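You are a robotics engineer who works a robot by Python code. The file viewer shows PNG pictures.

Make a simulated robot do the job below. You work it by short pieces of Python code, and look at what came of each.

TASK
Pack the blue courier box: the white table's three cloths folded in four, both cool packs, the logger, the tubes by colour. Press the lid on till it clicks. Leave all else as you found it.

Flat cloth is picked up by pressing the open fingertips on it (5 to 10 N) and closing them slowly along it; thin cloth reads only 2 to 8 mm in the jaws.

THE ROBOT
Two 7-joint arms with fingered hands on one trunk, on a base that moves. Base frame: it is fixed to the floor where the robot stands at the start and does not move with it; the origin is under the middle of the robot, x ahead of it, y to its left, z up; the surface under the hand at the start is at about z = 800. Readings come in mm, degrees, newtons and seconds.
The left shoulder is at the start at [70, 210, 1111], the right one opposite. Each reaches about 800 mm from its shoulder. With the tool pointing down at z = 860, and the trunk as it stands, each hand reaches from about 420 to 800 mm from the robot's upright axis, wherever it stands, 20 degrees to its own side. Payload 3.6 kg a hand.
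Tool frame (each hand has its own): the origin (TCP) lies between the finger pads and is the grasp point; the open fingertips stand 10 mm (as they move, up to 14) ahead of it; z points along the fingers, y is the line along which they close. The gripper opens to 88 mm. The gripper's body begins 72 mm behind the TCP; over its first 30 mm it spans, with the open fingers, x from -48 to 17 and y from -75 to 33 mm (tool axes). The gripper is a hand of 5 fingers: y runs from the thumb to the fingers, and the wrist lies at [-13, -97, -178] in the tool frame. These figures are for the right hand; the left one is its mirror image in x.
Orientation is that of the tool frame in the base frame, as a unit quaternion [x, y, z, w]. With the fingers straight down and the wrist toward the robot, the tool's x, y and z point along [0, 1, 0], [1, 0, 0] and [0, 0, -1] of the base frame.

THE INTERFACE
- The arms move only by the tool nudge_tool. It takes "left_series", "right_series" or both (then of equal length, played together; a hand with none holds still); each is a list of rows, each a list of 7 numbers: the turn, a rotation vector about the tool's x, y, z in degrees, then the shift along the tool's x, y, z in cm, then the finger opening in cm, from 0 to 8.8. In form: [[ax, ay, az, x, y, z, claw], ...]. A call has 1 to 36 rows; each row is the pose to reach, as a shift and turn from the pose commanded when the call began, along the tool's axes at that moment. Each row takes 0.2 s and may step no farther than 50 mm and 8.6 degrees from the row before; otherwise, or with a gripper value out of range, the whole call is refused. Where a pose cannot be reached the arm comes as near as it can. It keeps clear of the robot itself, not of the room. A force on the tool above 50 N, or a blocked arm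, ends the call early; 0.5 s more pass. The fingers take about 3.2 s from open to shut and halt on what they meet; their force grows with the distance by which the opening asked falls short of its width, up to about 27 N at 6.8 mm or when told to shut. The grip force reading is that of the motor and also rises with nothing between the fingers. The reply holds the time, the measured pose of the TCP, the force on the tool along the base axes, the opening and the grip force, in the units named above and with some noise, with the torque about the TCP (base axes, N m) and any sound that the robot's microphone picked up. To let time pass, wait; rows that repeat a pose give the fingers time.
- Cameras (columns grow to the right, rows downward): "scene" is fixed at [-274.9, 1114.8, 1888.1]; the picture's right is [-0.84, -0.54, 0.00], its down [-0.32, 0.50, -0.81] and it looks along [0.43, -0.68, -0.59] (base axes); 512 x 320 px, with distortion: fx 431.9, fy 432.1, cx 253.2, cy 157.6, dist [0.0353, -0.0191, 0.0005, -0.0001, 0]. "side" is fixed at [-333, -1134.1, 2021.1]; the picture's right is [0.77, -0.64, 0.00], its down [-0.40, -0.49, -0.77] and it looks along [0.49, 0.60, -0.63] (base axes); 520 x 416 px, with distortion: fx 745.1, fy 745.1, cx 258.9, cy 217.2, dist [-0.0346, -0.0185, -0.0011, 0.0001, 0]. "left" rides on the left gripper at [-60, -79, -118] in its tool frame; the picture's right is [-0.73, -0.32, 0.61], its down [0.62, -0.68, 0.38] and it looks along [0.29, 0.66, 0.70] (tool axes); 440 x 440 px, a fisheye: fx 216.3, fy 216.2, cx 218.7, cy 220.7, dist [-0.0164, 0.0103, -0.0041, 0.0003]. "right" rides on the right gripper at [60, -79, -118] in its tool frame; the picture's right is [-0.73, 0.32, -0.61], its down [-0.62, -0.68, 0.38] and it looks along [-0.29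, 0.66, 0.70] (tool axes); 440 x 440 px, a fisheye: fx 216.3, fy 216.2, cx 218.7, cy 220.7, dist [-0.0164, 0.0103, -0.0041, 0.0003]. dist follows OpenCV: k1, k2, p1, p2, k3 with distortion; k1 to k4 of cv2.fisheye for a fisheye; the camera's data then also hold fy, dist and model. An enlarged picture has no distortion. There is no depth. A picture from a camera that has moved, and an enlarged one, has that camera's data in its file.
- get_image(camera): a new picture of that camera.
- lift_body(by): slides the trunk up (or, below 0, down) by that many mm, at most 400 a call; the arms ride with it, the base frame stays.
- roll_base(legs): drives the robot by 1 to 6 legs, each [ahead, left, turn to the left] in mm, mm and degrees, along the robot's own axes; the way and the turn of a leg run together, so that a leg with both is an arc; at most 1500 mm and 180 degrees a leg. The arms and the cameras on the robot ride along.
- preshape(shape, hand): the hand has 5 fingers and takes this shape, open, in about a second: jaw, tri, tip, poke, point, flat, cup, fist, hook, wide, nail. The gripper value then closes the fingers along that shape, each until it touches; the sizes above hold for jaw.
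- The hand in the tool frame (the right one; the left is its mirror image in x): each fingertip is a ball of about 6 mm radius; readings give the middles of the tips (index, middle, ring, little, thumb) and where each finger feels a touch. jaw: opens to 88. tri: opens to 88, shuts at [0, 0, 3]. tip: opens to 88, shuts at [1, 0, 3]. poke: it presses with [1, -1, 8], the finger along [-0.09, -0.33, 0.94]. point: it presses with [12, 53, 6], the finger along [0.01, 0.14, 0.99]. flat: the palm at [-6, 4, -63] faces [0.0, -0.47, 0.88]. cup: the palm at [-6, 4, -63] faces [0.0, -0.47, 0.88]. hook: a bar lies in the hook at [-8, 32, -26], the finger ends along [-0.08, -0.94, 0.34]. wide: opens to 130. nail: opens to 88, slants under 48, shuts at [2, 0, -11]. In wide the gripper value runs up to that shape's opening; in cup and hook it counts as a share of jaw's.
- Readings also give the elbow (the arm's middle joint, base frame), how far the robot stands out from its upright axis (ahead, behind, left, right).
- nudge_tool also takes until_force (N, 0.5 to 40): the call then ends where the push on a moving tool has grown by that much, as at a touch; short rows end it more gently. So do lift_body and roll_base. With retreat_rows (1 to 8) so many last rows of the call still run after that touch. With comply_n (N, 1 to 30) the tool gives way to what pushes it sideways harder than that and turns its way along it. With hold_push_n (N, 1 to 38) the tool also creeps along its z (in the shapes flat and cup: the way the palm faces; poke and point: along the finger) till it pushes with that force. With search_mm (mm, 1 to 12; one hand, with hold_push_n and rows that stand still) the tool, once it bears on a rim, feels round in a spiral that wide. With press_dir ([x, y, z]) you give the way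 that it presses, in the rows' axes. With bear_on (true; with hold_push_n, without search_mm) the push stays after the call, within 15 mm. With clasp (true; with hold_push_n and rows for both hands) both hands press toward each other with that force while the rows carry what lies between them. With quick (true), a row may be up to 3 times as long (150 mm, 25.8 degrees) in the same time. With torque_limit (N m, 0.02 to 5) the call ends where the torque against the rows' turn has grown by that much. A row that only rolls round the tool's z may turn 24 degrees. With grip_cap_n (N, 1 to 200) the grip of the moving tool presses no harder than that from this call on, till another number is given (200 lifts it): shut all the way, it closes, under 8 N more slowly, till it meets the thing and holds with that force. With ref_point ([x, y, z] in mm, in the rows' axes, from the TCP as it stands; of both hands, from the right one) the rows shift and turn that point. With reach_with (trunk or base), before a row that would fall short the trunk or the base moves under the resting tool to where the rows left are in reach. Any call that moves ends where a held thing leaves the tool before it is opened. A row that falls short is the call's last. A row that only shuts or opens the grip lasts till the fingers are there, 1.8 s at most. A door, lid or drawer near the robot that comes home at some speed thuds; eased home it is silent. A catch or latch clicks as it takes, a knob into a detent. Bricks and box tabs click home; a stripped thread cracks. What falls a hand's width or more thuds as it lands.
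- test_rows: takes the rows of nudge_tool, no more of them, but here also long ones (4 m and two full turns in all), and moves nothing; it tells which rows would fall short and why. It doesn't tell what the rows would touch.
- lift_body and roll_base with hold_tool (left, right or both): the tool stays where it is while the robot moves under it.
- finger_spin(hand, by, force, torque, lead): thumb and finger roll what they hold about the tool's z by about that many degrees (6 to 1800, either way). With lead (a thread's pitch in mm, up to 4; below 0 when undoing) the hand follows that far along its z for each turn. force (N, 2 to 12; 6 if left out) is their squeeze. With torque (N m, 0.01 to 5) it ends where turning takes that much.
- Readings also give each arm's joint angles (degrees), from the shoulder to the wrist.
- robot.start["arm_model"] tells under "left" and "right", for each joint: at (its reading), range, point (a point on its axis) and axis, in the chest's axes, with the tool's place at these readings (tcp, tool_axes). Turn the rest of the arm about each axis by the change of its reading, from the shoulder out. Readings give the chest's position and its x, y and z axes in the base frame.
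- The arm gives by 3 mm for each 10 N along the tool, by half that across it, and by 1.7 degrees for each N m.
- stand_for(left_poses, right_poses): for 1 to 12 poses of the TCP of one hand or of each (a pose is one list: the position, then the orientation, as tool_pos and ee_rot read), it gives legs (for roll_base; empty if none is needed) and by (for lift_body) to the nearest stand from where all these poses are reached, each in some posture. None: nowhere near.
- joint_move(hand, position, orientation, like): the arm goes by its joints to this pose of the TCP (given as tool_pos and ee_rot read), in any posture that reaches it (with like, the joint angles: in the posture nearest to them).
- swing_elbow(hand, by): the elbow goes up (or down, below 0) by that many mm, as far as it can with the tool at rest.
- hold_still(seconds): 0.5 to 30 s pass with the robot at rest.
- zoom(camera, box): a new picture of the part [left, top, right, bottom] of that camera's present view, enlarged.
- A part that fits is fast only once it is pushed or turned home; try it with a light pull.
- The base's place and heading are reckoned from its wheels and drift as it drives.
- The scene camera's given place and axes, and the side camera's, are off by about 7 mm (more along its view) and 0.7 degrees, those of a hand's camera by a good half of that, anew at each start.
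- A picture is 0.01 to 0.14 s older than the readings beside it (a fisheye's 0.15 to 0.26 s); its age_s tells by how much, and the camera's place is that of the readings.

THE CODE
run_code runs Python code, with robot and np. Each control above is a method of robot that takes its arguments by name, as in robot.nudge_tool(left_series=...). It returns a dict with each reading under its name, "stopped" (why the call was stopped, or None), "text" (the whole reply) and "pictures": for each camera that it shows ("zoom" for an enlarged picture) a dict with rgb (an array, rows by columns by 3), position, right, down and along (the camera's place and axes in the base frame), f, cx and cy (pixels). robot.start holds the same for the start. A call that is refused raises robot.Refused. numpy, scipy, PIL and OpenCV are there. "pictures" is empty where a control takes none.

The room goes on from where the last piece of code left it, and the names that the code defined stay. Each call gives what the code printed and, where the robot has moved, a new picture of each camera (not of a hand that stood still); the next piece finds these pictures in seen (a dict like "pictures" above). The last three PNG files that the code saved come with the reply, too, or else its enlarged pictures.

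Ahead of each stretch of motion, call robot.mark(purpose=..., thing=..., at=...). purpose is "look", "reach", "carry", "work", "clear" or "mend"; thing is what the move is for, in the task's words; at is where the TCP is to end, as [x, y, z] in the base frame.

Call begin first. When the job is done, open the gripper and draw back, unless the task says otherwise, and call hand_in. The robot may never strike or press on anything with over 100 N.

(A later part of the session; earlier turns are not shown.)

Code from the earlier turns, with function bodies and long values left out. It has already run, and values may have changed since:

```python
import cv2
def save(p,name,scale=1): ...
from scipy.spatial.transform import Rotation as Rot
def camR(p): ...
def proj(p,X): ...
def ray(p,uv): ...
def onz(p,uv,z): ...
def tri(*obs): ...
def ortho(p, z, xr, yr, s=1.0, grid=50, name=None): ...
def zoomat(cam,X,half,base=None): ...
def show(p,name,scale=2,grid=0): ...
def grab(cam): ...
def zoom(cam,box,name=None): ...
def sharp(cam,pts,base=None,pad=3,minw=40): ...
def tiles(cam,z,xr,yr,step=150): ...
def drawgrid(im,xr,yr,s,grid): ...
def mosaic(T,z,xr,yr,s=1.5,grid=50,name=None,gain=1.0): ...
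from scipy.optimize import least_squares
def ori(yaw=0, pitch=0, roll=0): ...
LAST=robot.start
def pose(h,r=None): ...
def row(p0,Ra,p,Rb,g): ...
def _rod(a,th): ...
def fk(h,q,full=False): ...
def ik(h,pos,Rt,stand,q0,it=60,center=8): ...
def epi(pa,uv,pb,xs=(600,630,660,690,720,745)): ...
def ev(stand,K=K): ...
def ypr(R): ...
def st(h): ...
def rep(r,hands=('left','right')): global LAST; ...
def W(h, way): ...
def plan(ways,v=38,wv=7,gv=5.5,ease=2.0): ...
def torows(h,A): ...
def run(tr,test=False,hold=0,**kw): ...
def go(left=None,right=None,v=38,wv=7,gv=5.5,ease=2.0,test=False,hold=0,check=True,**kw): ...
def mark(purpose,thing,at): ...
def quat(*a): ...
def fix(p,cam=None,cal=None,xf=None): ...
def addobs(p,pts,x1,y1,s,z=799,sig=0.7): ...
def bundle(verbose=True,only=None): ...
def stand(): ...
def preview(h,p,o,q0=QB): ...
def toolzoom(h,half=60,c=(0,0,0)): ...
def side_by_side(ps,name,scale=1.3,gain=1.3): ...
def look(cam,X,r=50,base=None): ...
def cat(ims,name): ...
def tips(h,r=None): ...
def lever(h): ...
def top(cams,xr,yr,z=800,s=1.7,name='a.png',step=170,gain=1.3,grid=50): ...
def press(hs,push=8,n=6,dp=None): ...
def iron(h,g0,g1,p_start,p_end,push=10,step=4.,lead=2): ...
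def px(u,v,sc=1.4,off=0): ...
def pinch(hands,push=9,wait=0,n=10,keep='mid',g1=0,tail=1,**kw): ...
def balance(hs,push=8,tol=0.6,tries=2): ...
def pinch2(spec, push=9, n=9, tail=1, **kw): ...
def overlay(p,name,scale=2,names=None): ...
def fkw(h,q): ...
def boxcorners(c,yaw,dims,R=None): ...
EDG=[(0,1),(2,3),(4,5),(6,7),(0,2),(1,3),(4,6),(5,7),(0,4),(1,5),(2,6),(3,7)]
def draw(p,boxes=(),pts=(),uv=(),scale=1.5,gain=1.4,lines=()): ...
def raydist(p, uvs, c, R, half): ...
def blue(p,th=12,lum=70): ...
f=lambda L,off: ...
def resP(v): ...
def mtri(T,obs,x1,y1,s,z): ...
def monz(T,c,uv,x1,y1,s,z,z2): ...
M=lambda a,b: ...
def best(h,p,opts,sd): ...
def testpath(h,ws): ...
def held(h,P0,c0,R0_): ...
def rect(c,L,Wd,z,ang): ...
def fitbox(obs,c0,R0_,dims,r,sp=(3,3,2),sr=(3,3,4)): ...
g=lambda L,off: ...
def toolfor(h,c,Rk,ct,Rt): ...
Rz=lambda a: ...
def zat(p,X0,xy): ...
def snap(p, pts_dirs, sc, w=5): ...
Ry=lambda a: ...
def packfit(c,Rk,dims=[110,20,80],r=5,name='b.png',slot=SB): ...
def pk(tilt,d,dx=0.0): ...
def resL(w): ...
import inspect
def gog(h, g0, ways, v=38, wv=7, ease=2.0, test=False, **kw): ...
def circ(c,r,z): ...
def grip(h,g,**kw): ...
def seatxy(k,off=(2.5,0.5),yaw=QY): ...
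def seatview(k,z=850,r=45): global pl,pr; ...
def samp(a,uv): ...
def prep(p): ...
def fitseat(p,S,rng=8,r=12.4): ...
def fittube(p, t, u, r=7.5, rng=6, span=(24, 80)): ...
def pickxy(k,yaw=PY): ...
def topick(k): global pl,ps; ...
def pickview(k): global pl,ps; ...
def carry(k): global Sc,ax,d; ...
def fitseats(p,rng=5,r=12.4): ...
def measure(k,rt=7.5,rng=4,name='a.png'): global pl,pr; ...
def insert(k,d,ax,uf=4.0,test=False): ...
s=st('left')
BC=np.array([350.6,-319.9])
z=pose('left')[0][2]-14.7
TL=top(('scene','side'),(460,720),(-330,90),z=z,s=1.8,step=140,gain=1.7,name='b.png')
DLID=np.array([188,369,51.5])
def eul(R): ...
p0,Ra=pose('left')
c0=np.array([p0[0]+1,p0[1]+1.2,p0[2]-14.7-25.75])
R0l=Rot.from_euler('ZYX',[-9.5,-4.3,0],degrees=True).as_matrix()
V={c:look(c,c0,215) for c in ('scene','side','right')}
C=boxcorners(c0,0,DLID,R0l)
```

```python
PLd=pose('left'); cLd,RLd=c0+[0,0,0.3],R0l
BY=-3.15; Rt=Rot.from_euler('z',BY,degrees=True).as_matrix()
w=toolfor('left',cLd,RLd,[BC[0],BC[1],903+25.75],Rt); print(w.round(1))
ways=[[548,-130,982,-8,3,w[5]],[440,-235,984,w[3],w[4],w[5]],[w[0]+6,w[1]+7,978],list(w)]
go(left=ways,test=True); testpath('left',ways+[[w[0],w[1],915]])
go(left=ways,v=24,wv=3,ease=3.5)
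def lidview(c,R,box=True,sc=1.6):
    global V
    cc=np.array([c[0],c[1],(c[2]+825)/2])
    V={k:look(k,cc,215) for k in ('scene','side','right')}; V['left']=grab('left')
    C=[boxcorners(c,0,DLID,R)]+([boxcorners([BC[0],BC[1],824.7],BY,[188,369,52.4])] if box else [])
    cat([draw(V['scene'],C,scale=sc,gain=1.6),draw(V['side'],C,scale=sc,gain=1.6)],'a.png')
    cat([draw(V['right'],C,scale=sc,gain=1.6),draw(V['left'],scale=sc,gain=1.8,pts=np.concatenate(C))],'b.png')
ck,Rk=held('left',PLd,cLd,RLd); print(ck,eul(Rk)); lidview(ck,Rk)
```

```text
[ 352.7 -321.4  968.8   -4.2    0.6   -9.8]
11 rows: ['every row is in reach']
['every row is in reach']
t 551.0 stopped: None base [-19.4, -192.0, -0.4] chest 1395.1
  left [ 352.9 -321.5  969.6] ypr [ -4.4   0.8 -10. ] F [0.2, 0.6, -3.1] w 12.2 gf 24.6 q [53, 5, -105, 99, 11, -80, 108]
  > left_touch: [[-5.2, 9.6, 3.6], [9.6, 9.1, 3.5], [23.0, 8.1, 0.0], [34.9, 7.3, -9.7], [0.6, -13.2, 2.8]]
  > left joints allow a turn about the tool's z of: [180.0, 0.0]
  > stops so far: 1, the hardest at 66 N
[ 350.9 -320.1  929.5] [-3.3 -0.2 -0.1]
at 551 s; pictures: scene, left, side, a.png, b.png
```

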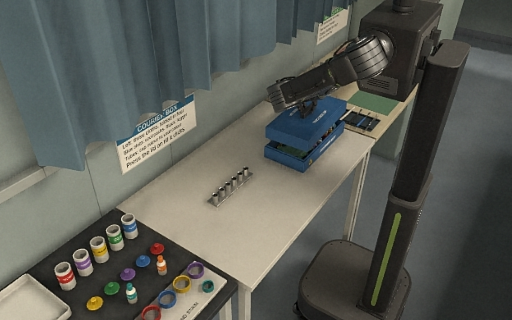

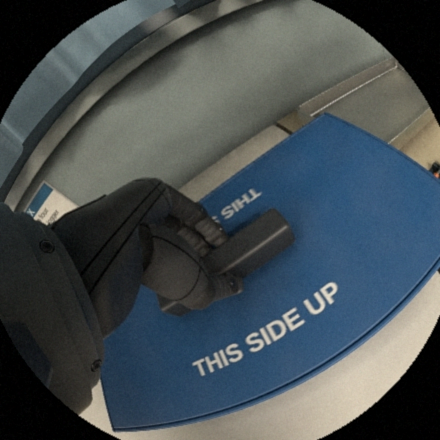

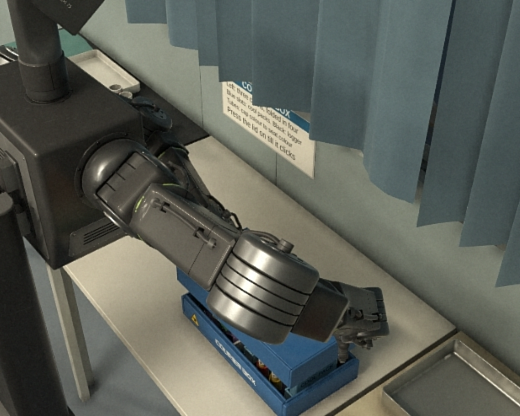

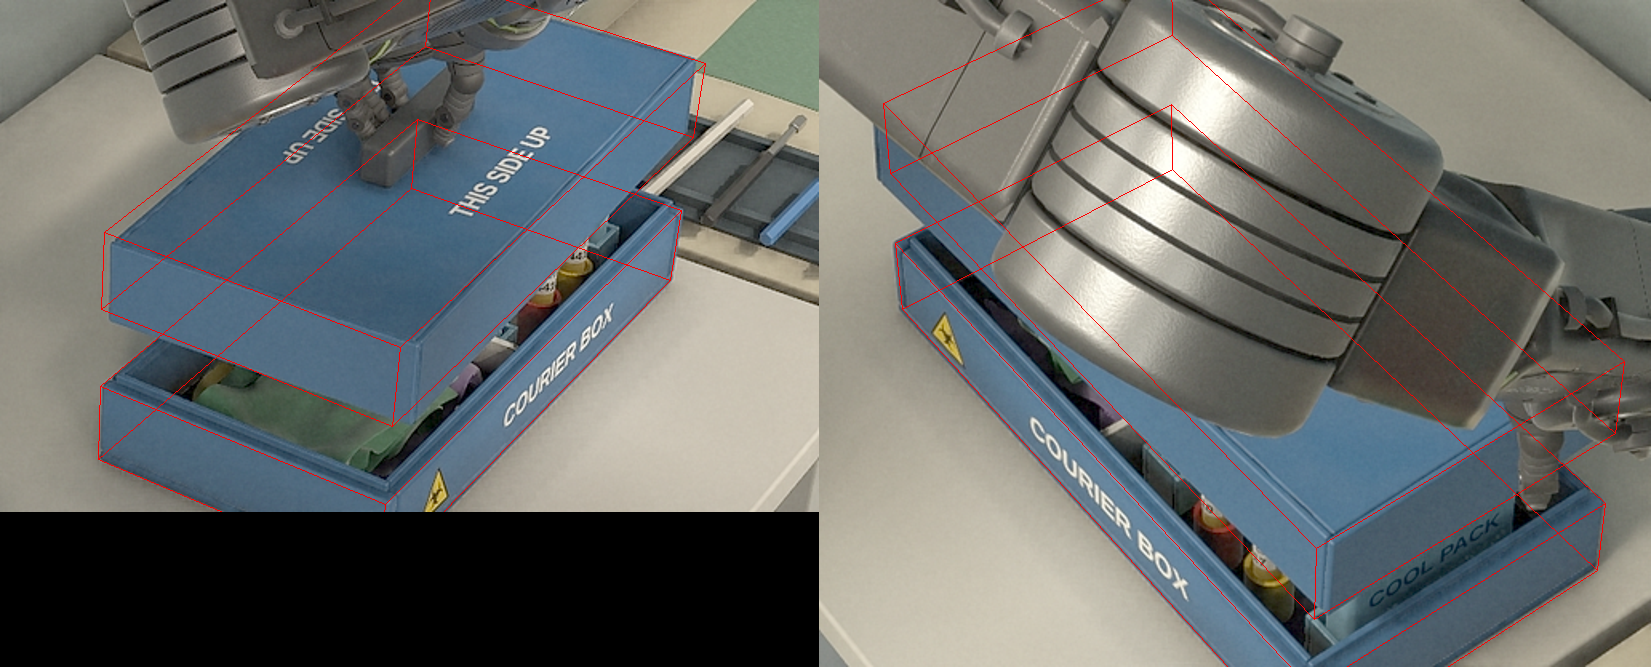

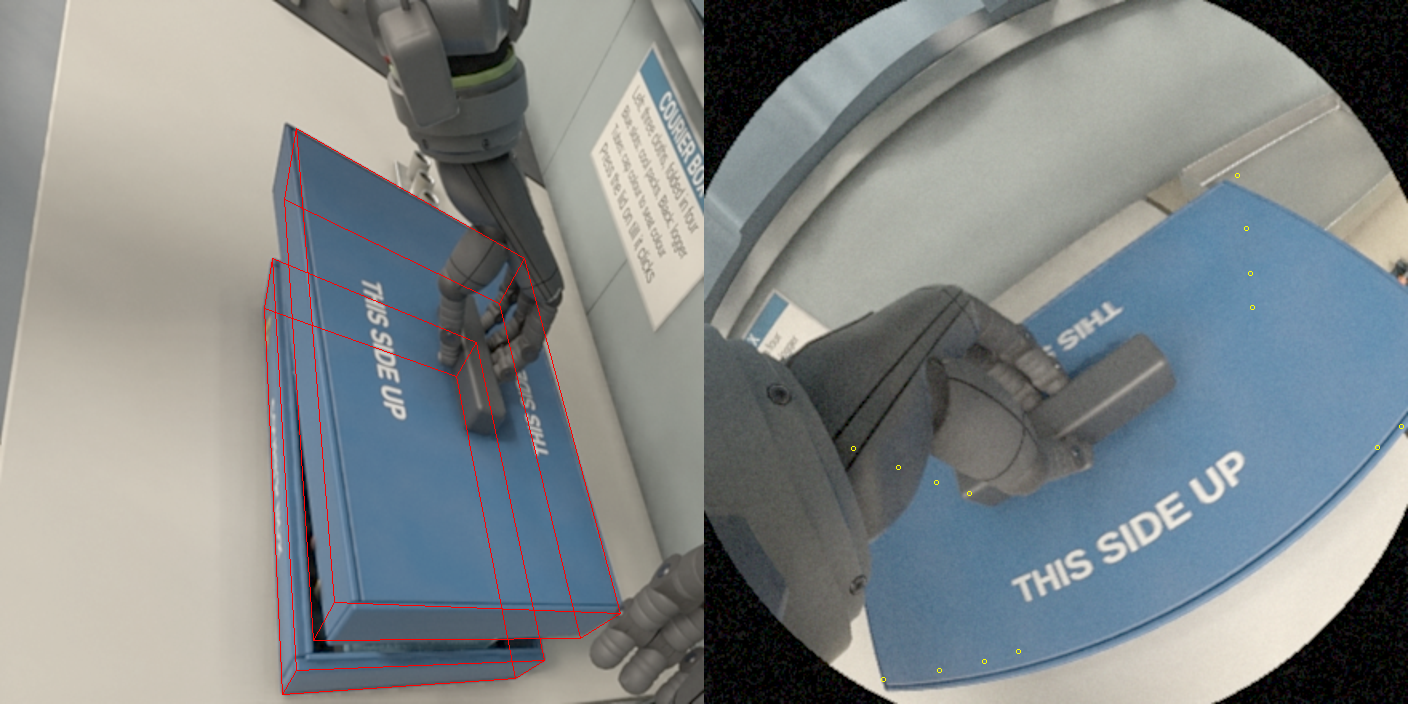

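```python
def blueness(p):
    a=p['rgb'].astype(np.float32); b=(a[...,2]-a[...,0])/(a.sum(2)+25)
    return cv2.GaussianBlur(b,(0,0),0.8)
from scipy.ndimage import map_coordinates
def siledges(p,c,R,dims,wmm=8,step=12,skip=None,bl=None):
    bl=blueness(p) if bl is None else bl; H,W_=bl.shape; C=boxcorners(c,0,dims,R); o=p['position']; out=[]
    sg=np.array([[a,b,d] for a in(-1,1) for b in(-1,1) for d in(-1,1)])
    for i,j in EDG:
        if skip and (i,j) in skip: continue
        axs=[k for k in range(3) if sg[i][k]==sg[j][k]]
        vis=[(sg[i][k]*R[:,k])@(o-C[i])>0 for k in axs]
        if vis[0]==vis[1]: continue
        L=np.linalg.norm(C[j]-C[i]); t=(C[j]-C[i])/L
        for s in np.arange(7,L-6,step if L>60 else 7):
            X=C[i]+s*t; n=np.cross(t,X-o); n/=np.linalg.norm(n)
            if n@(X-c)<0: n=-n
            offs=np.arange(-wmm-2,wmm+2.01,.1)
            uv=[proj(p,X+e*t+offs[:,None]*n) for e in(-1.5,0,1.5)]
            if min(u.min() for u in uv)<2 or uv[1][:,0].max()>W_-3 or uv[1][:,1].max()>H-3: continue
            if p.get('model')=='fisheye' and np.linalg.norm(uv[1]-[p['cx'],p['cy']],axis=1).max()>228: continue
            pr_=np.mean([map_coordinates(bl,[u[:,1],u[:,0]],order=1) for u in uv],0)
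            g=pr_[:-16]-pr_[16:]; k=g[12:-12].argmax()+12; kk=k+8
            ins=pr_[max(kk-20,0):kk-8].mean(); outs=pr_[kk+12:kk+22].mean()
            if ins>0.09 and outs<0.035 and g[k]>0.04:
                # half level in linear colour
                out.append(tuple(uv[1][kk]))
    return out
def fitlid(views,c,R,bx,wmm=8,camsig=(0.12,1.0),it=2,usebox=True,verbose=True):
    global FP
    bls=[blueness(p) for p in views]; cams=sorted({p['cam'] for p in views}); v=np.zeros(9+6*len(cams))
    def camof(p,v):
        k=9+6*cams.index(p['cam']); q=dict(p); D=Rot.from_rotvec(np.radians(v[k:k+3])).as_matrix()
        q['position']=p['position']+v[k+3:k+6]
        for a in('right','down','along'): q[a]=D@p[a]
        return q
    def un(v): return c+v[:3],Rot.from_rotvec(np.radians(v[3:6])).as_matrix()@R,np.r_[bx[:2]+v[6:8],824.7],Rot.from_euler('z',bx[2]+v[8],degrees=True).as_matrix()
    for n_ in range(it):
        cl,Rl,cb,Rb=un(v); O=[]
        for p,bl in zip(views,bls):
            q=camof(p,v); w_=wmm if n_==0 else 2.5
            for which,(cc,RR,dd,r) in enumerate(((cl,Rl,DLID,1.5),(cb,Rb,DBOX,2.0))):
                if which and (not usebox or p['cam']=='left'): continue
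                uv=siledges(q,cc,RR,dd,w_ if not which else min(w_,3),bl=bl)
                if uv: O.append((p,which,uv,np.array([ray(p,u)[1] for u in uv])))
        def res(v):
            cl,Rl,cb,Rb=un(v); out=[]
            for p,which,uv,Dr in O:
                k=9+6*cams.index(p['cam']); o=p['position']+v[k+3:k+6]; d=Dr@Rot.from_rotvec(np.radians(v[k:k+3])).as_matrix().T
                cc,RR,dd,r=((cl,Rl,DLID,1.5),(cb,Rb,DBOX,2.0))[which]
                out.append((edged(o,d,cc,RR,dd/2-r,p['_e',which] if 0 else None)-r)/0.5)
            pri=[v[:3]/10,v[3:6]/5,v[6:9]/[3,3,1]]+[np.r_[v[9+6*i:12+6*i]/camsig[0],v[12+6*i:15+6*i]/camsig[1]] for i in range(len(cams))]
            return np.concatenate(out+pri)
        s=least_squares(res,v,loss='cauchy' if n_ else 'soft_l1',x_scale=1.0,jac=lambda w:np.array([(res(w+.02*e)-res(w-.02*e))/.04 for e in np.eye(len(w))]).T); v=s.x
    cl,Rl,cb,Rb=un(v); cov=np.linalg.inv(s.jac.T@s.jac); npt=sum(len(o[2]) for o in O)
    bot=cl-Rl[:,2]*DLID[2]/2
    if verbose:
        print('n',npt,'mad',round(float(np.median(abs(s.fun[:npt])))*.5,2),'lid',cl.round(1),eul(Rl),'box',cb[:2].round(1),round(bx[2]+v[8],2))
        print('lid bottom - box',(bot-np.r_[cb[:2],0]).round(2),'yaw',round(eul(Rl)[0]-bx[2]-v[8],2),'sd',np.sqrt([cov[0,0]+cov[6,6]-2*cov[0,6],cov[1,1]+cov[7,7]-2*cov[1,7],cov[5,5]+cov[8,8]-2*cov[5,8]]).round(2))
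    FP=[(camof(p,v),[u for o in O if o[0] is p for u in o[2]]) for p in views]
    return cl,Rl,np.r_[cb[:2],bx[2]+v[8]]
def edged(o,d,c,R,h,_=None):
    # signed distance of rays from the silhouette of a box (positive outside): max over the support planes through the ray
    o2=R.T@(o-c); d2=d@R; best_=np.full(len(d),-1e9)
    for k in range(3):
        e=np.eye(3)[k]; n=np.cross(d2,e); n/=np.linalg.norm(n,axis=1)[:,None]
        best_=np.maximum(best_,abs(n@o2)-abs(n)@h)
    return best_
DBOX=np.array([188,369,52.4])
def show(cl,Rl,bx,sc=1.6):
    C=[boxcorners(cl,0,DLID,Rl),boxcorners([bx[0],bx[1],824.7],bx[2],DBOX)]
    ims=[draw(q,C if q.get('model')!='fisheye' else [],scale=sc,gain=1.6,uv=uv) for q,uv in FP]
    cat(ims[:2],'a.png'); cat(ims[2:4],'b.png')
bx=np.r_[BC,BY]
R1=Rot.from_euler('z',2.2,degrees=True).as_matrix()@Rk
cl,Rl,bx=fitlid(list(V.values()),ck,R1,bx,wmm=9,it=3); show(cl,Rl,bx)
```

```text
n 287 mad 0.18 lid [ 347.2 -317.7  926.8] [-0.8  0.8 -0.1] box [ 346.5 -319.1] -2.73
lid bottom - box [  0.3   1.3 901. ] yaw 1.95 sd [0.2 0.4 0.1]
at 551 s; pictures: a.png, b.png
```

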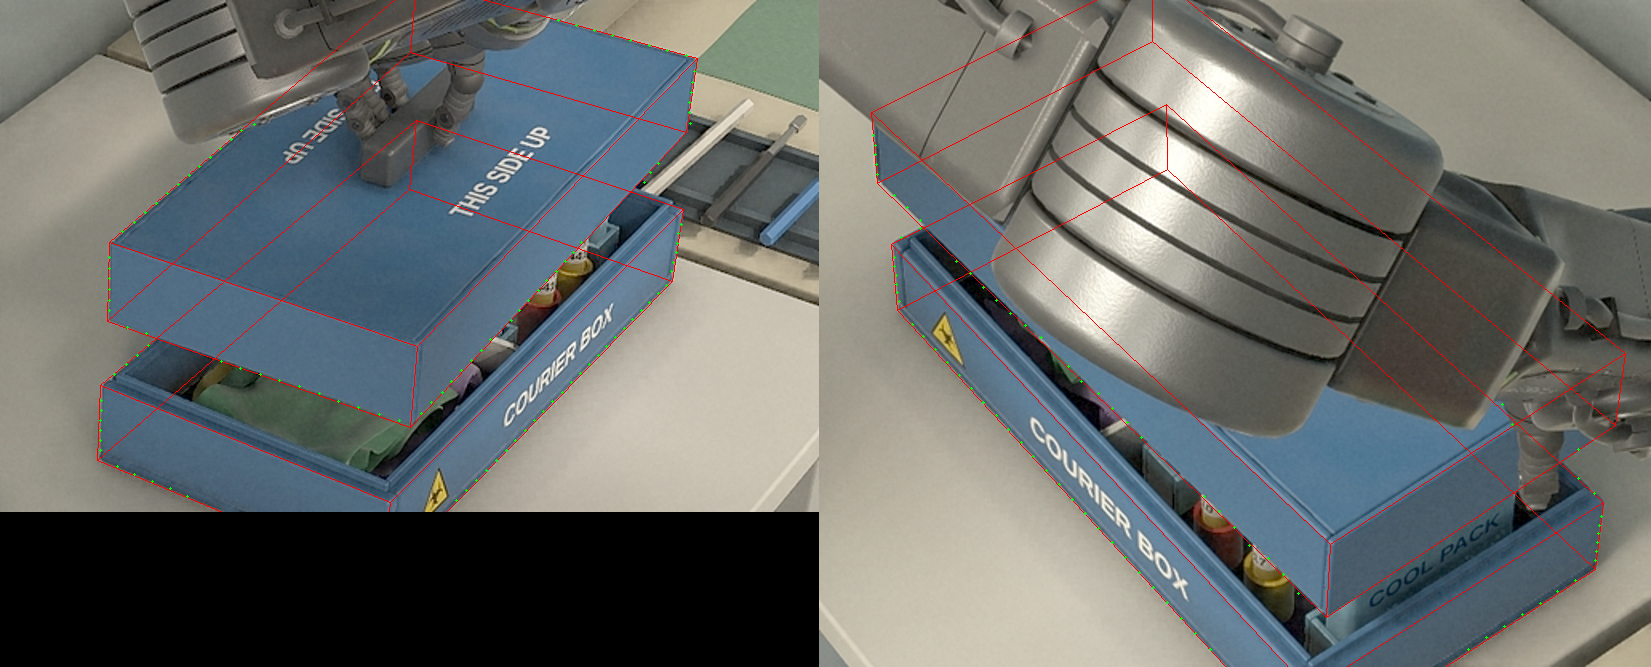

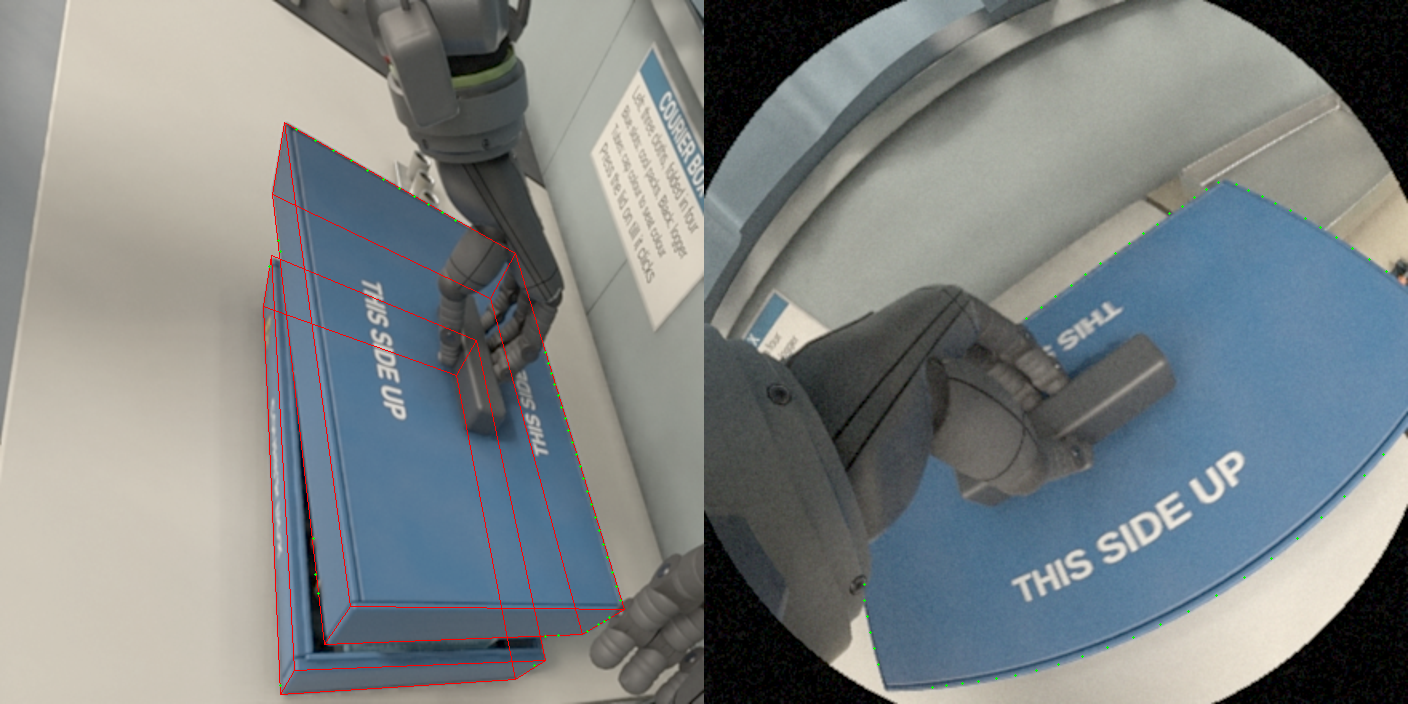

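```python
src=inspect.getsource(siledges).replace('ins>0.09 and outs<0.035 and g[k]>0.04','ins>0.055 and outs<0.02 and g[k]>0.04'); exec(src)
cl,Rl,bx=fitlid(list(V.values()),cl,Rl,bx,wmm=3,it=2)
def lidtarget(zb,off=(0,0)):
    Rt=Rot.from_euler('z',bx[2],degrees=True).as_matrix()
    return toolfor('left',cl,Rl,[bx[0]+off[0],bx[1]+off[1],zb+25.75],Rt)
w1=lidtarget(893); w2=lidtarget(861.5); print(w1.round(1),w2.round(1))
PLd=pose('left'); cLd,RLd=cl,Rl
go(left=[list(w1),list(w2)],v=7,wv=1.2,ease=2,until_force=4)
def lidmeasure(wmm=9):
    global V,cl,Rl,bx,PLd,cLd,RLd
    ck,Rk=held('left',PLd,cLd,RLd); print('predicted',ck.round(1),eul(Rk))
    cc=np.array([ck[0],ck[1],(ck[2]+825)/2-5])
    V={k:look(k,cc,225) for k in ('scene','side','right')}; V['left']=grab('left')
    cl,Rl,bx=fitlid(list(V.values()),ck,Rk,bx,wmm=wmm,it=3); show(cl,Rl,bx)
    PLd=pose('left'); cLd,RLd=cl,Rl
lidmeasure()
```

```text
n 317 mad 0.15 lid [ 346.8 -317.7  926.9] [-0.8  0.8 -0.1] box [ 346.1 -319. ] -2.76
lid bottom - box [  0.4   1.3 901.1] yaw 1.96 sd [0.2 0.2 0.1]
[ 351.4 -323.1  961.6   -6.4    1.6   -9.8] [ 351.4 -323.1  930.1   -6.4    1.6   -9.8]
t 553.5 stopped: None base [-19.4, -192.0, -0.4] chest 1395.1
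  left [ 351.7 -322.8  929.8] ypr [-6.2  1.2 -9.5] F [-0.8, 0.3, -1.8] w 12.3 gf 25.4 q [50, 4, -107, 92, 7, -74, 108]
  > left_touch: [[-4.9, 10.0, 3.8], [10.0, 8.7, 3.0], [22.5, 7.5, 0.3], [35.1, 7.1, -11.3], [0.6, -11.8, 1.5]]
  > left joints allow a turn about the tool's z of: [170.0, -10.0]
  > stops so far: 1, the hardest at 66 N
predicted [ 346.1 -318.5  887.1] [-2.5  0.4  0.3]
n 282 mad 0.15 lid [ 346.7 -319.1  888.7] [-1.2  1.4  0.6] box [ 345.7 -318. ] -2.98
lid bottom - box [  0.4  -0.8 862.9] yaw 1.79 sd [0.3 0.3 0.1]
at 554 s; pictures: scene, left, side, a.png, b.png
```

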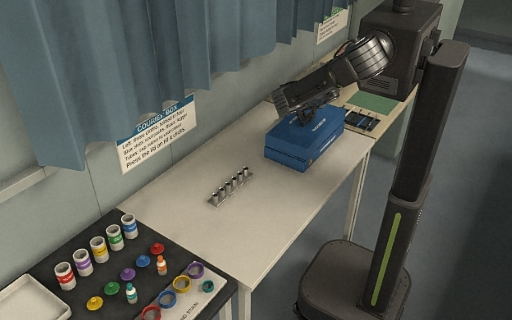

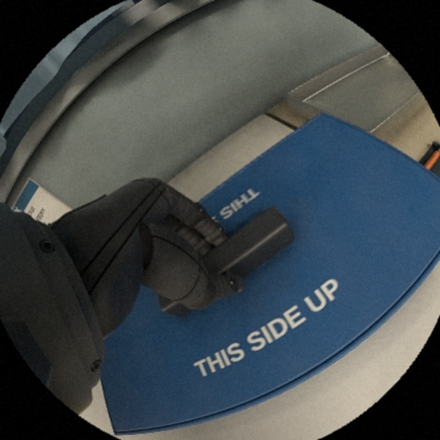

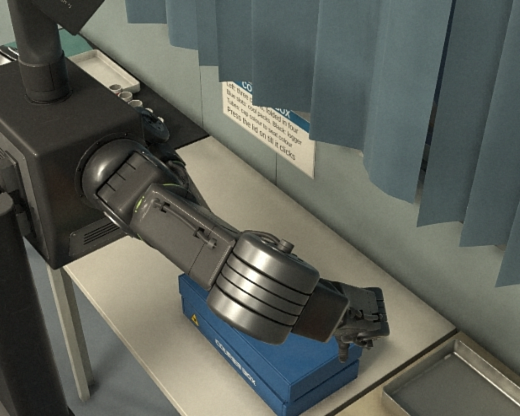

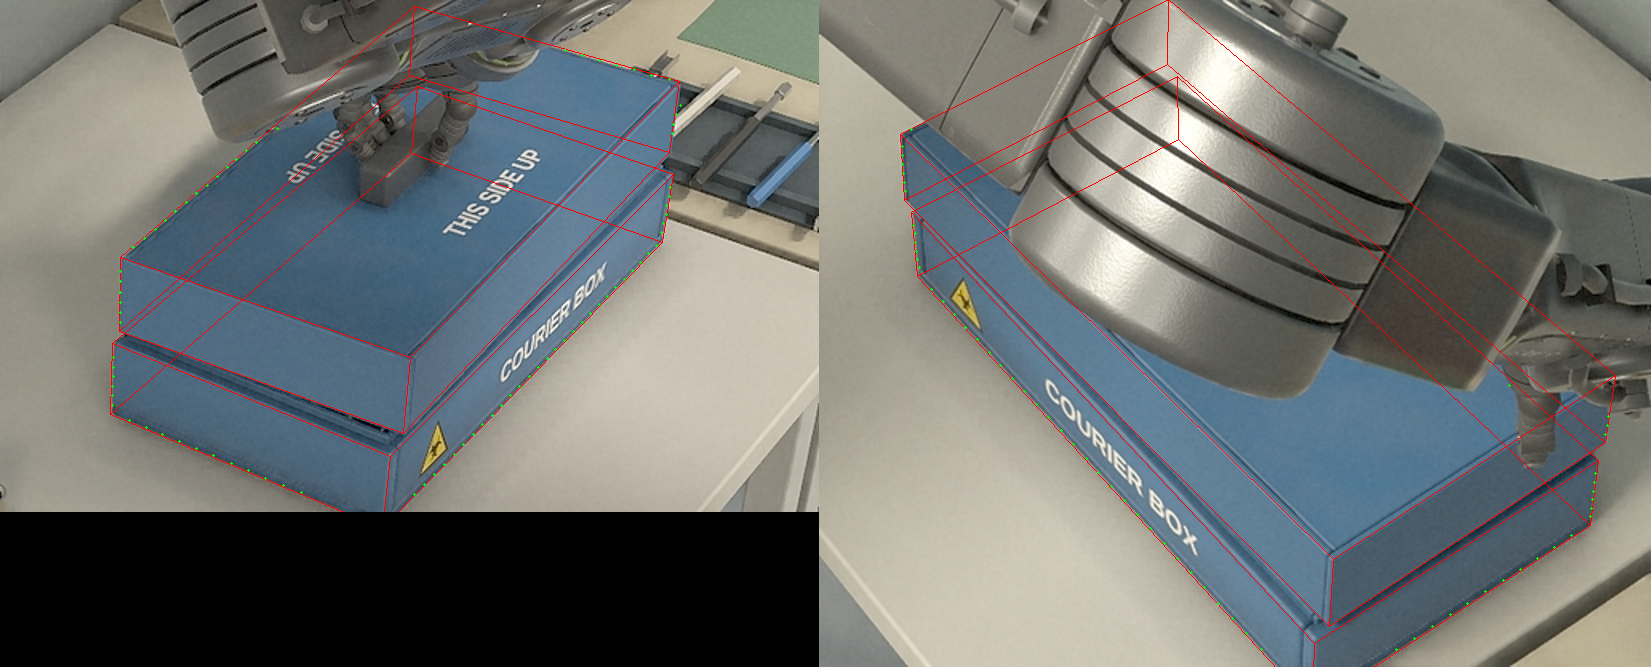

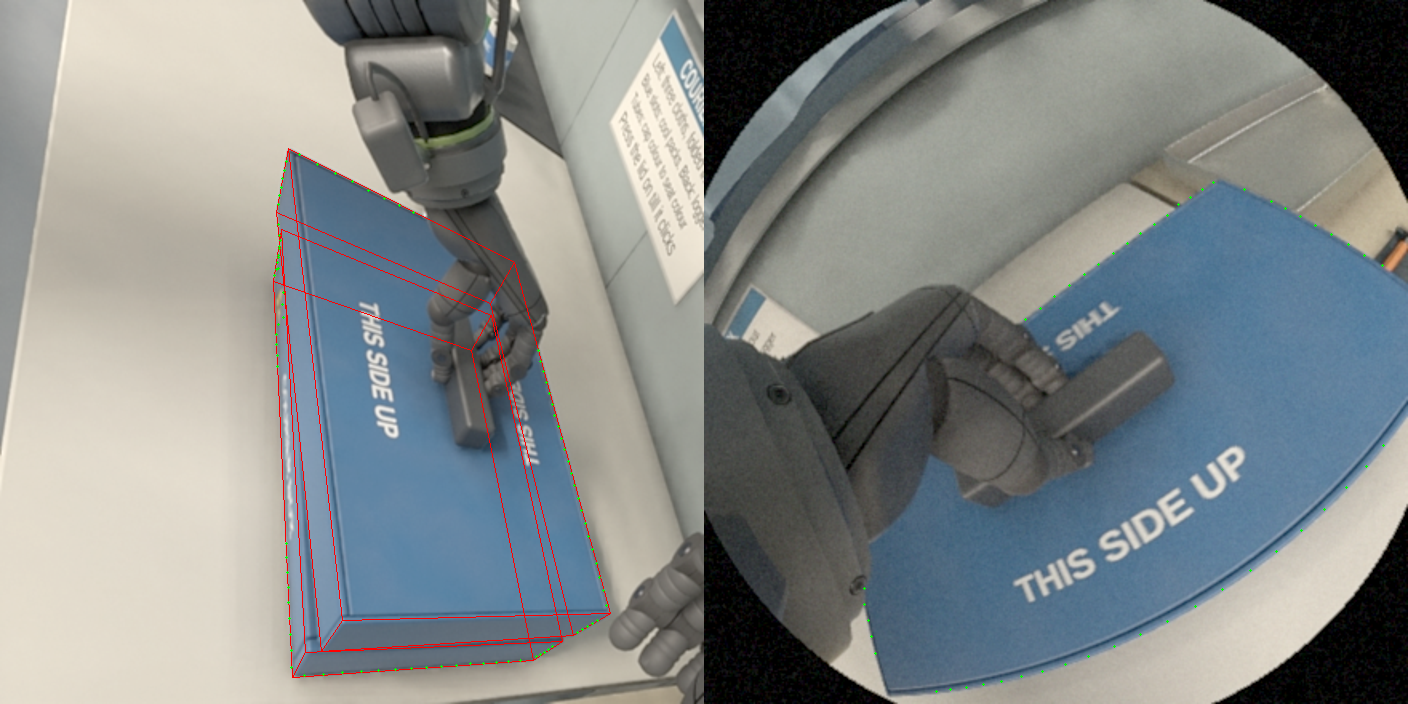

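```python
w1=lidtarget(861.5); w1[3]-=0.3; w2=lidtarget(851); w2[3]-=0.5; print(w1.round(1),w2.round(1))
go(left=[list(w1),list(w2)],v=3.5,wv=1.5,ease=1,until_force=6)
lidmeasure()
```

```text
[ 349.6 -321.4  928.5   -8.2    2.6  -10. ] [ 349.6 -321.4  918.    -8.4    2.6  -10. ]
t 555.6 stopped: stopped in row 6 (left hand): the force on the tool changed by as much as was asked; the commanded pose now lies on the row's line, as far along as the tool got base [-19.3, -192.0, -0.4] chest 1394.2
  left [ 349.6 -321.3  921.7] ypr [ -8.4   2.6 -10.1] F [0.8, -0.6, -1.2] w 12.3 gf 25.5 q [50, 4, -109, 92, 4, -72, 109]
  > left_touch: [[-4.7, 10.8, 2.4], [9.4, 8.8, 3.3], [23.7, 7.7, -0.3], [35.5, 7.0, -11.6], [1.4, -12.2, 1.7]]
  > left joints allow a turn about the tool's z of: [170.0, -10.0]
  > stops so far: 1, the hardest at 66 N
  > stopped in row 6 (left hand): the force on the tool changed by as much as was asked; the commanded pose now lies on the row's line, as far along as the tool got
predicted [ 345.7 -318.   880.4] [-3.5 -0.  -0.2]
n 282 mad 0.18 lid [ 341.9 -318.2  881.7] [-4.4 -0.6  0.4] box [ 345.9 -316.2] -2.98
lid bottom - box [ -3.8  -1.9 856. ] yaw -1.39 sd [0.3 0.5 0.1]
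at 556 s; pictures: scene, left, side, a.png, b.png
```

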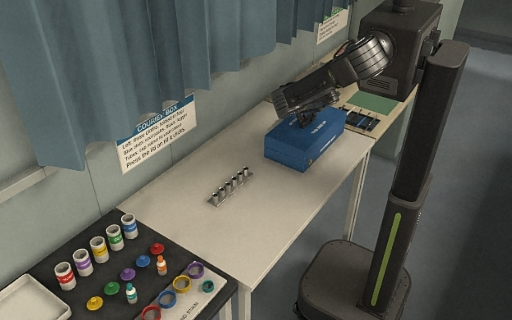

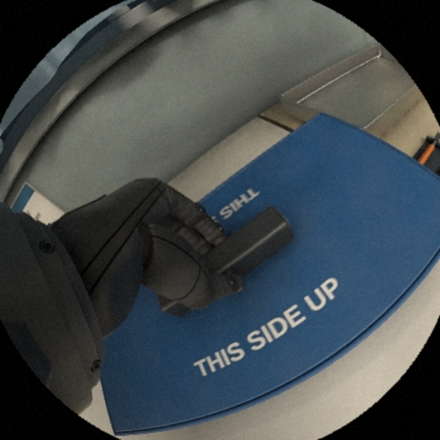

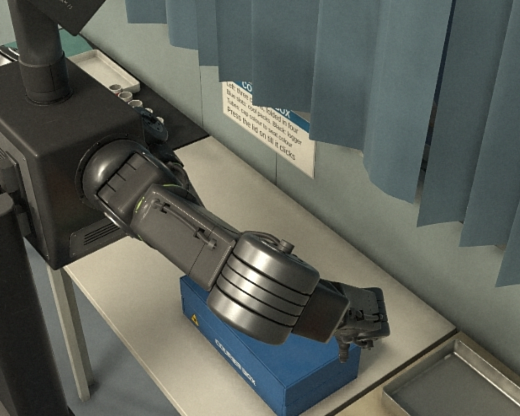

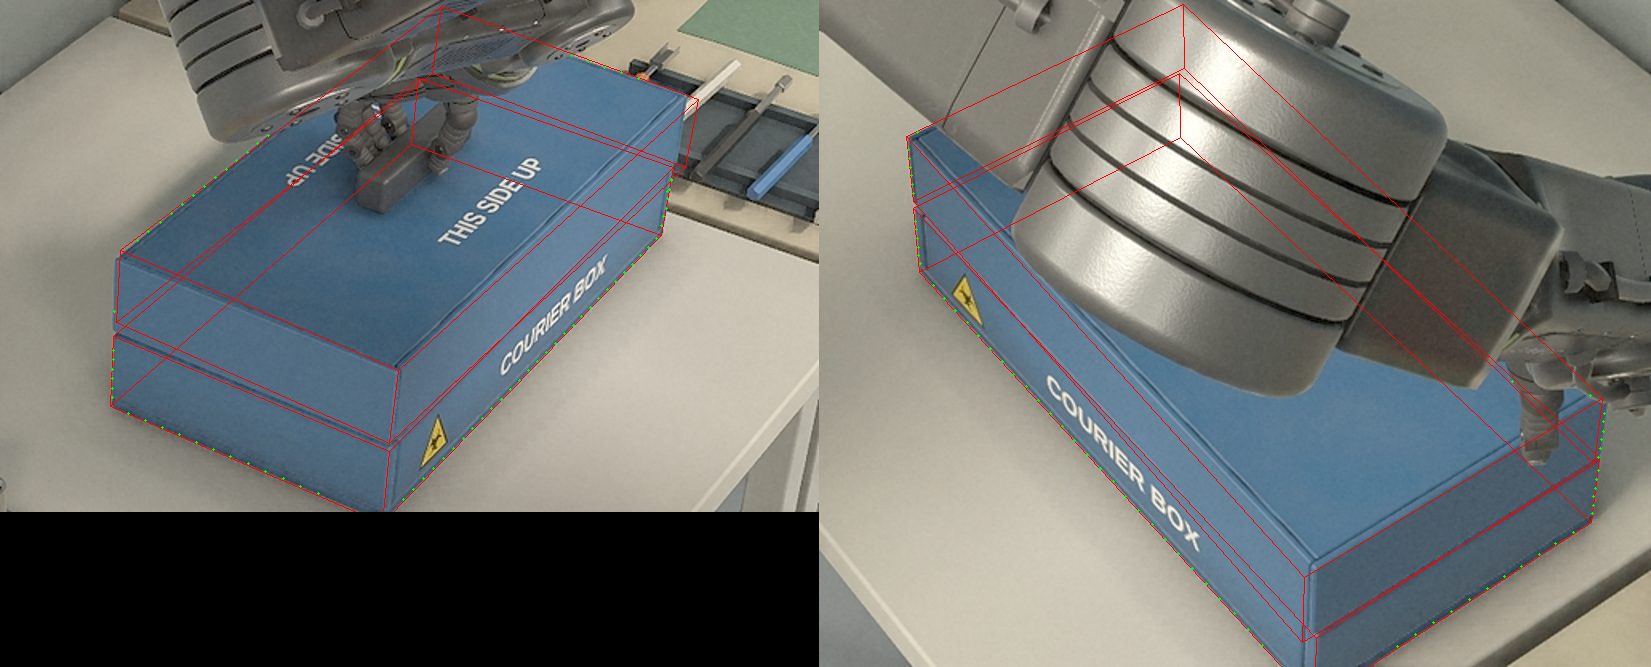

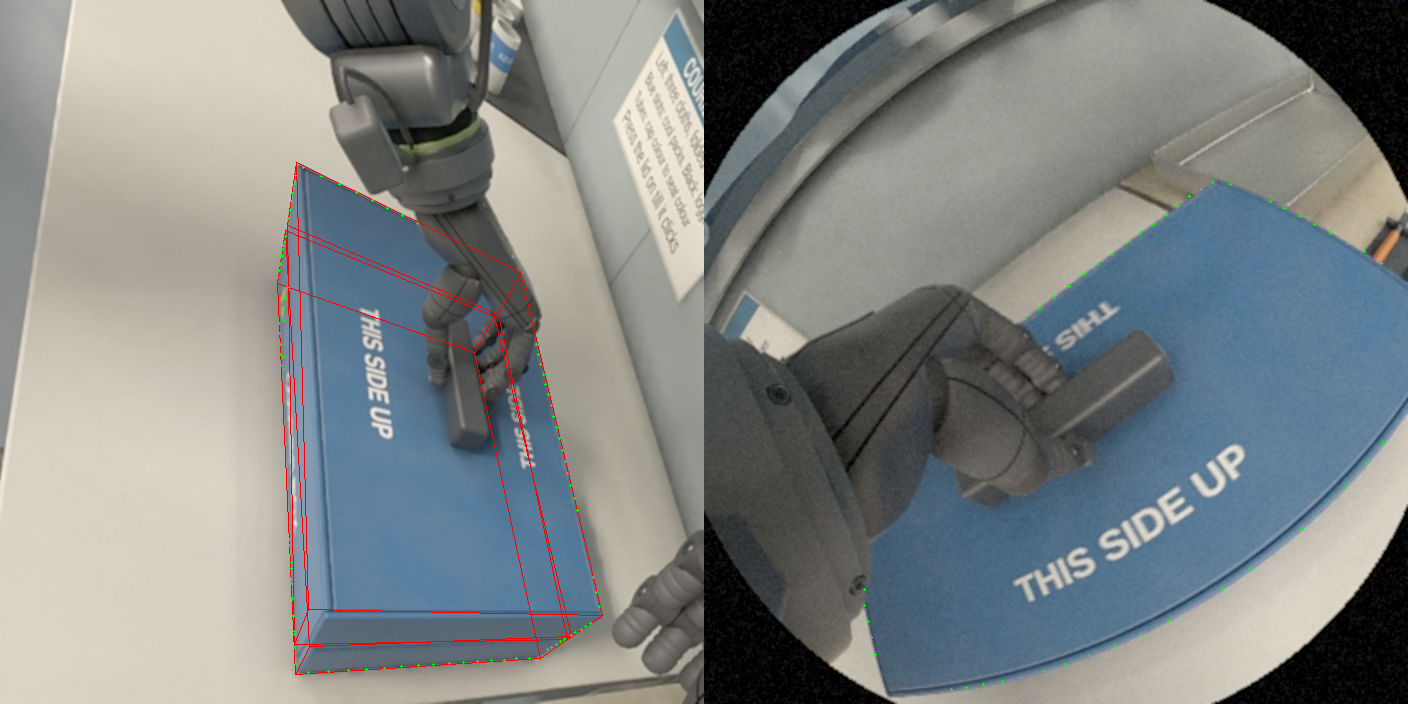

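```python
_sil=siledges
def siledges(p,c,R,dims,wmm=8,step=12,skip=None,bl=None):
    if dims is DLID: skip=[(0,2),(4,6),(0,4),(2,6)]
    else: skip=[(1,3),(5,7),(1,5),(3,7)]
    return _sil(p,c,R,dims,wmm,step,skip,bl)
bx=np.array([346,-318,-2.98])
cl,Rl,bx=fitlid(list(V.values()),np.array([346,-318,880.4]),Rot.from_euler('z',-3,degrees=True).as_matrix(),bx,wmm=4,it=3)
PLd=pose('left'); cLd,RLd=cl,Rl
def corners(name='a.png'):
    Rb=Rot.from_euler('z',bx[2],degrees=True).as_matrix(); K=lambda a,b:np.r_[bx[:2],853]+Rb@[a*94,b*184.5,0]
    ims=[]
    for cam,(a,b),r in (('scene',(1,1),30),('scene',(-1,1),30),('scene',(-1,-1),30)): ims.append(draw(look(cam,K(a,b),r),scale=1.1,gain=1.8))
    cat(ims,name); ims=[]
    for cam,(a,b),r in (('side',(-1,1),24),('side',(-1,-1),24),('side',(1,-1),24)): ims.append(draw(look(cam,K(a,b),r),scale=1.1,gain=1.8))
    cat(ims,'b.png'); ims=[]
    for cam,(a,b),r in (('right',(-1,1),24),('right',(-1,-1),24),('right',(1,-1),24)): ims.append(draw(look(cam,K(a,b),r),scale=1.2,gain=1.8))
    cat(ims,'c.png')
corners()
```

```text
n 272 mad 0.14 lid [ 346.9 -318.3  880.4] [-3.1 -0.  -0.1] box [ 346.3 -318.3] -2.98
lid bottom - box [  0.6  -0.  854.7] yaw -0.09 sd [0.3 0.2 0.1]
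at 556 s; pictures: a.png, b.png, c.png
```

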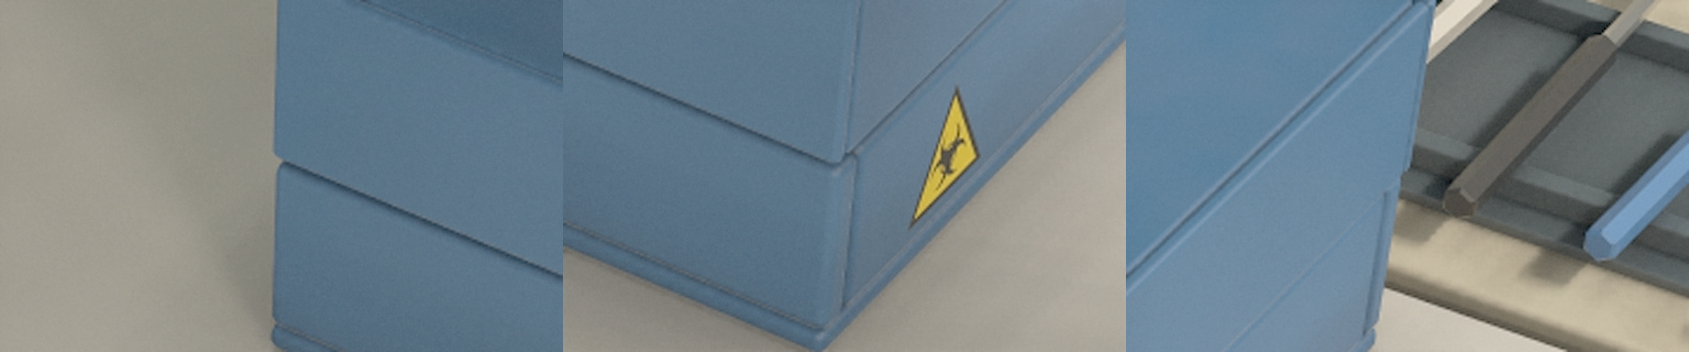

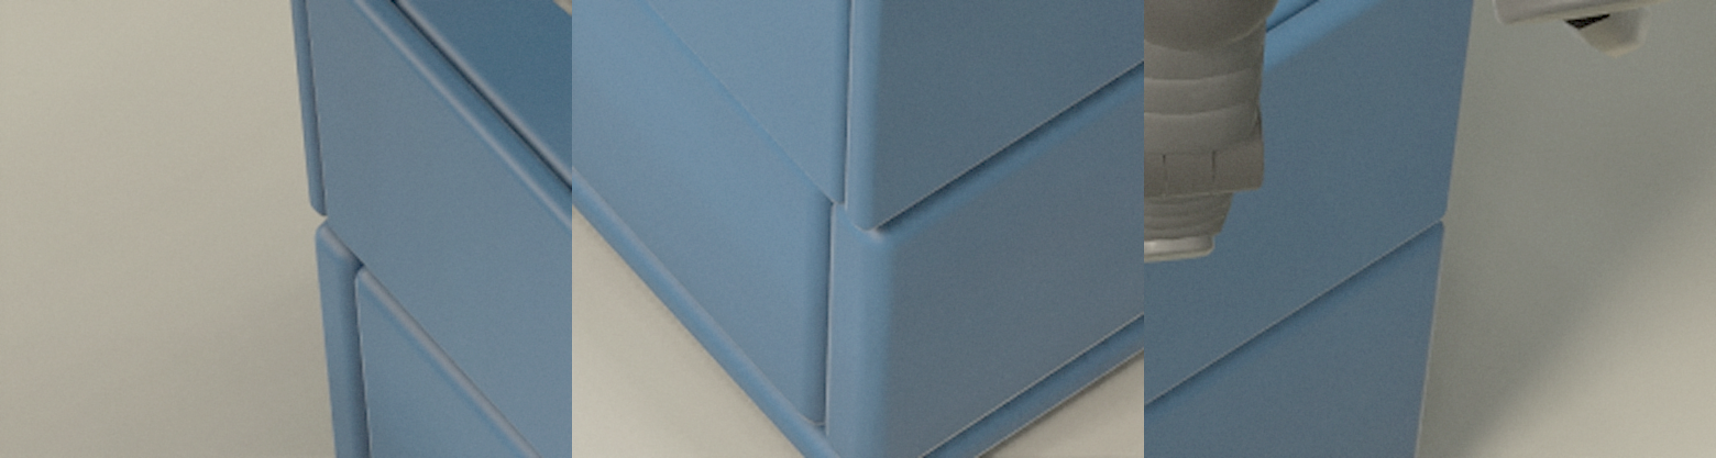

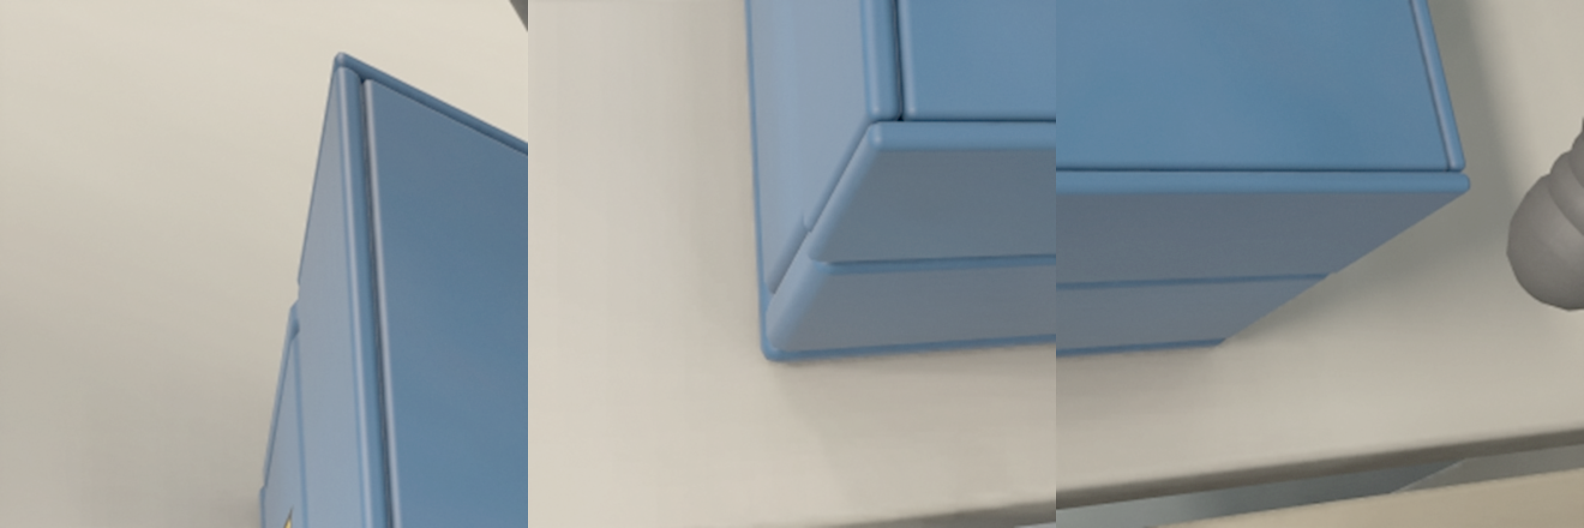

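```python
s=st('left')
mark('work','lid',[s[0],s[1],s[2]-5])
go(left=[[s[0],s[1],s[2]-20]],v=1.5,ease=1,until_force=32)
print(tips('left').round(1)); print([l for l in LAST['text'].split('\n') if 'sound' in l.lower() or 'click' in l.lower() or 'hear' in l.lower()])
def lidfit2():
    global V,cl,Rl,bx
    cc=np.array([bx[0],bx[1],846])
    V={k:look(k,cc,225) for k in ('scene','side','right')}; V['left']=grab('left')
    cl,Rl,bx=fitlid(list(V.values()),np.r_[bx[:2],879],Rot.from_euler('z',bx[2],degrees=True).as_matrix(),bx,wmm=4,it=3)
lidfit2(); corners()
```

```text
t 559.2 stopped: stopped in row 15 (left hand): the force on the tool changed by as much as was asked; the commanded pose now lies on the row's line, as far along as the tool got base [-19.4, -192.0, -0.4] chest 1393.8
  left [ 349.6 -322.1  918. ] ypr [ -9.3   3.1 -10.2] F [-4.0, 3.5, 2.4] w 14.4 gf 26.8 q [49, 4, -108, 91, 3, -71, 108]
  > left_touch: [[-1.6, 11.1, 3.1], [8.0, 10.1, 1.7], [22.9, 8.5, -0.4], [36.2, 7.0, -10.0], [-0.5, -12.1, 1.3]]
  > left joints allow a turn about the tool's z of: [170.0, -60.0]
  > heard: snap
  > stops so far: 1, the hardest at 66 N
  > stopped in row 15 (left hand): the force on the tool changed by as much as was asked; the commanded pose now lies on the row's line, as far along as the tool got
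[[ 363.  -326.6  916.4]
 [ 364.  -315.9  915.4]
 [ 364.9 -301.5  913.7]
 [ 366.1 -287.9  921.7]
 [ 335.1 -320.4  915.6]]
['heard: snap']
n 265 mad 0.14 lid [ 347.4 -318.6  879.4] [-3.1  0.  -0.1] box [ 346.4 -318.6] -3.0
lid bottom - box [  1.1  -0.1 853.6] yaw -0.08 sd [0.3 0.2 0.1]
at 559 s; pictures: scene, left, side, a.png, b.png, c.png
```

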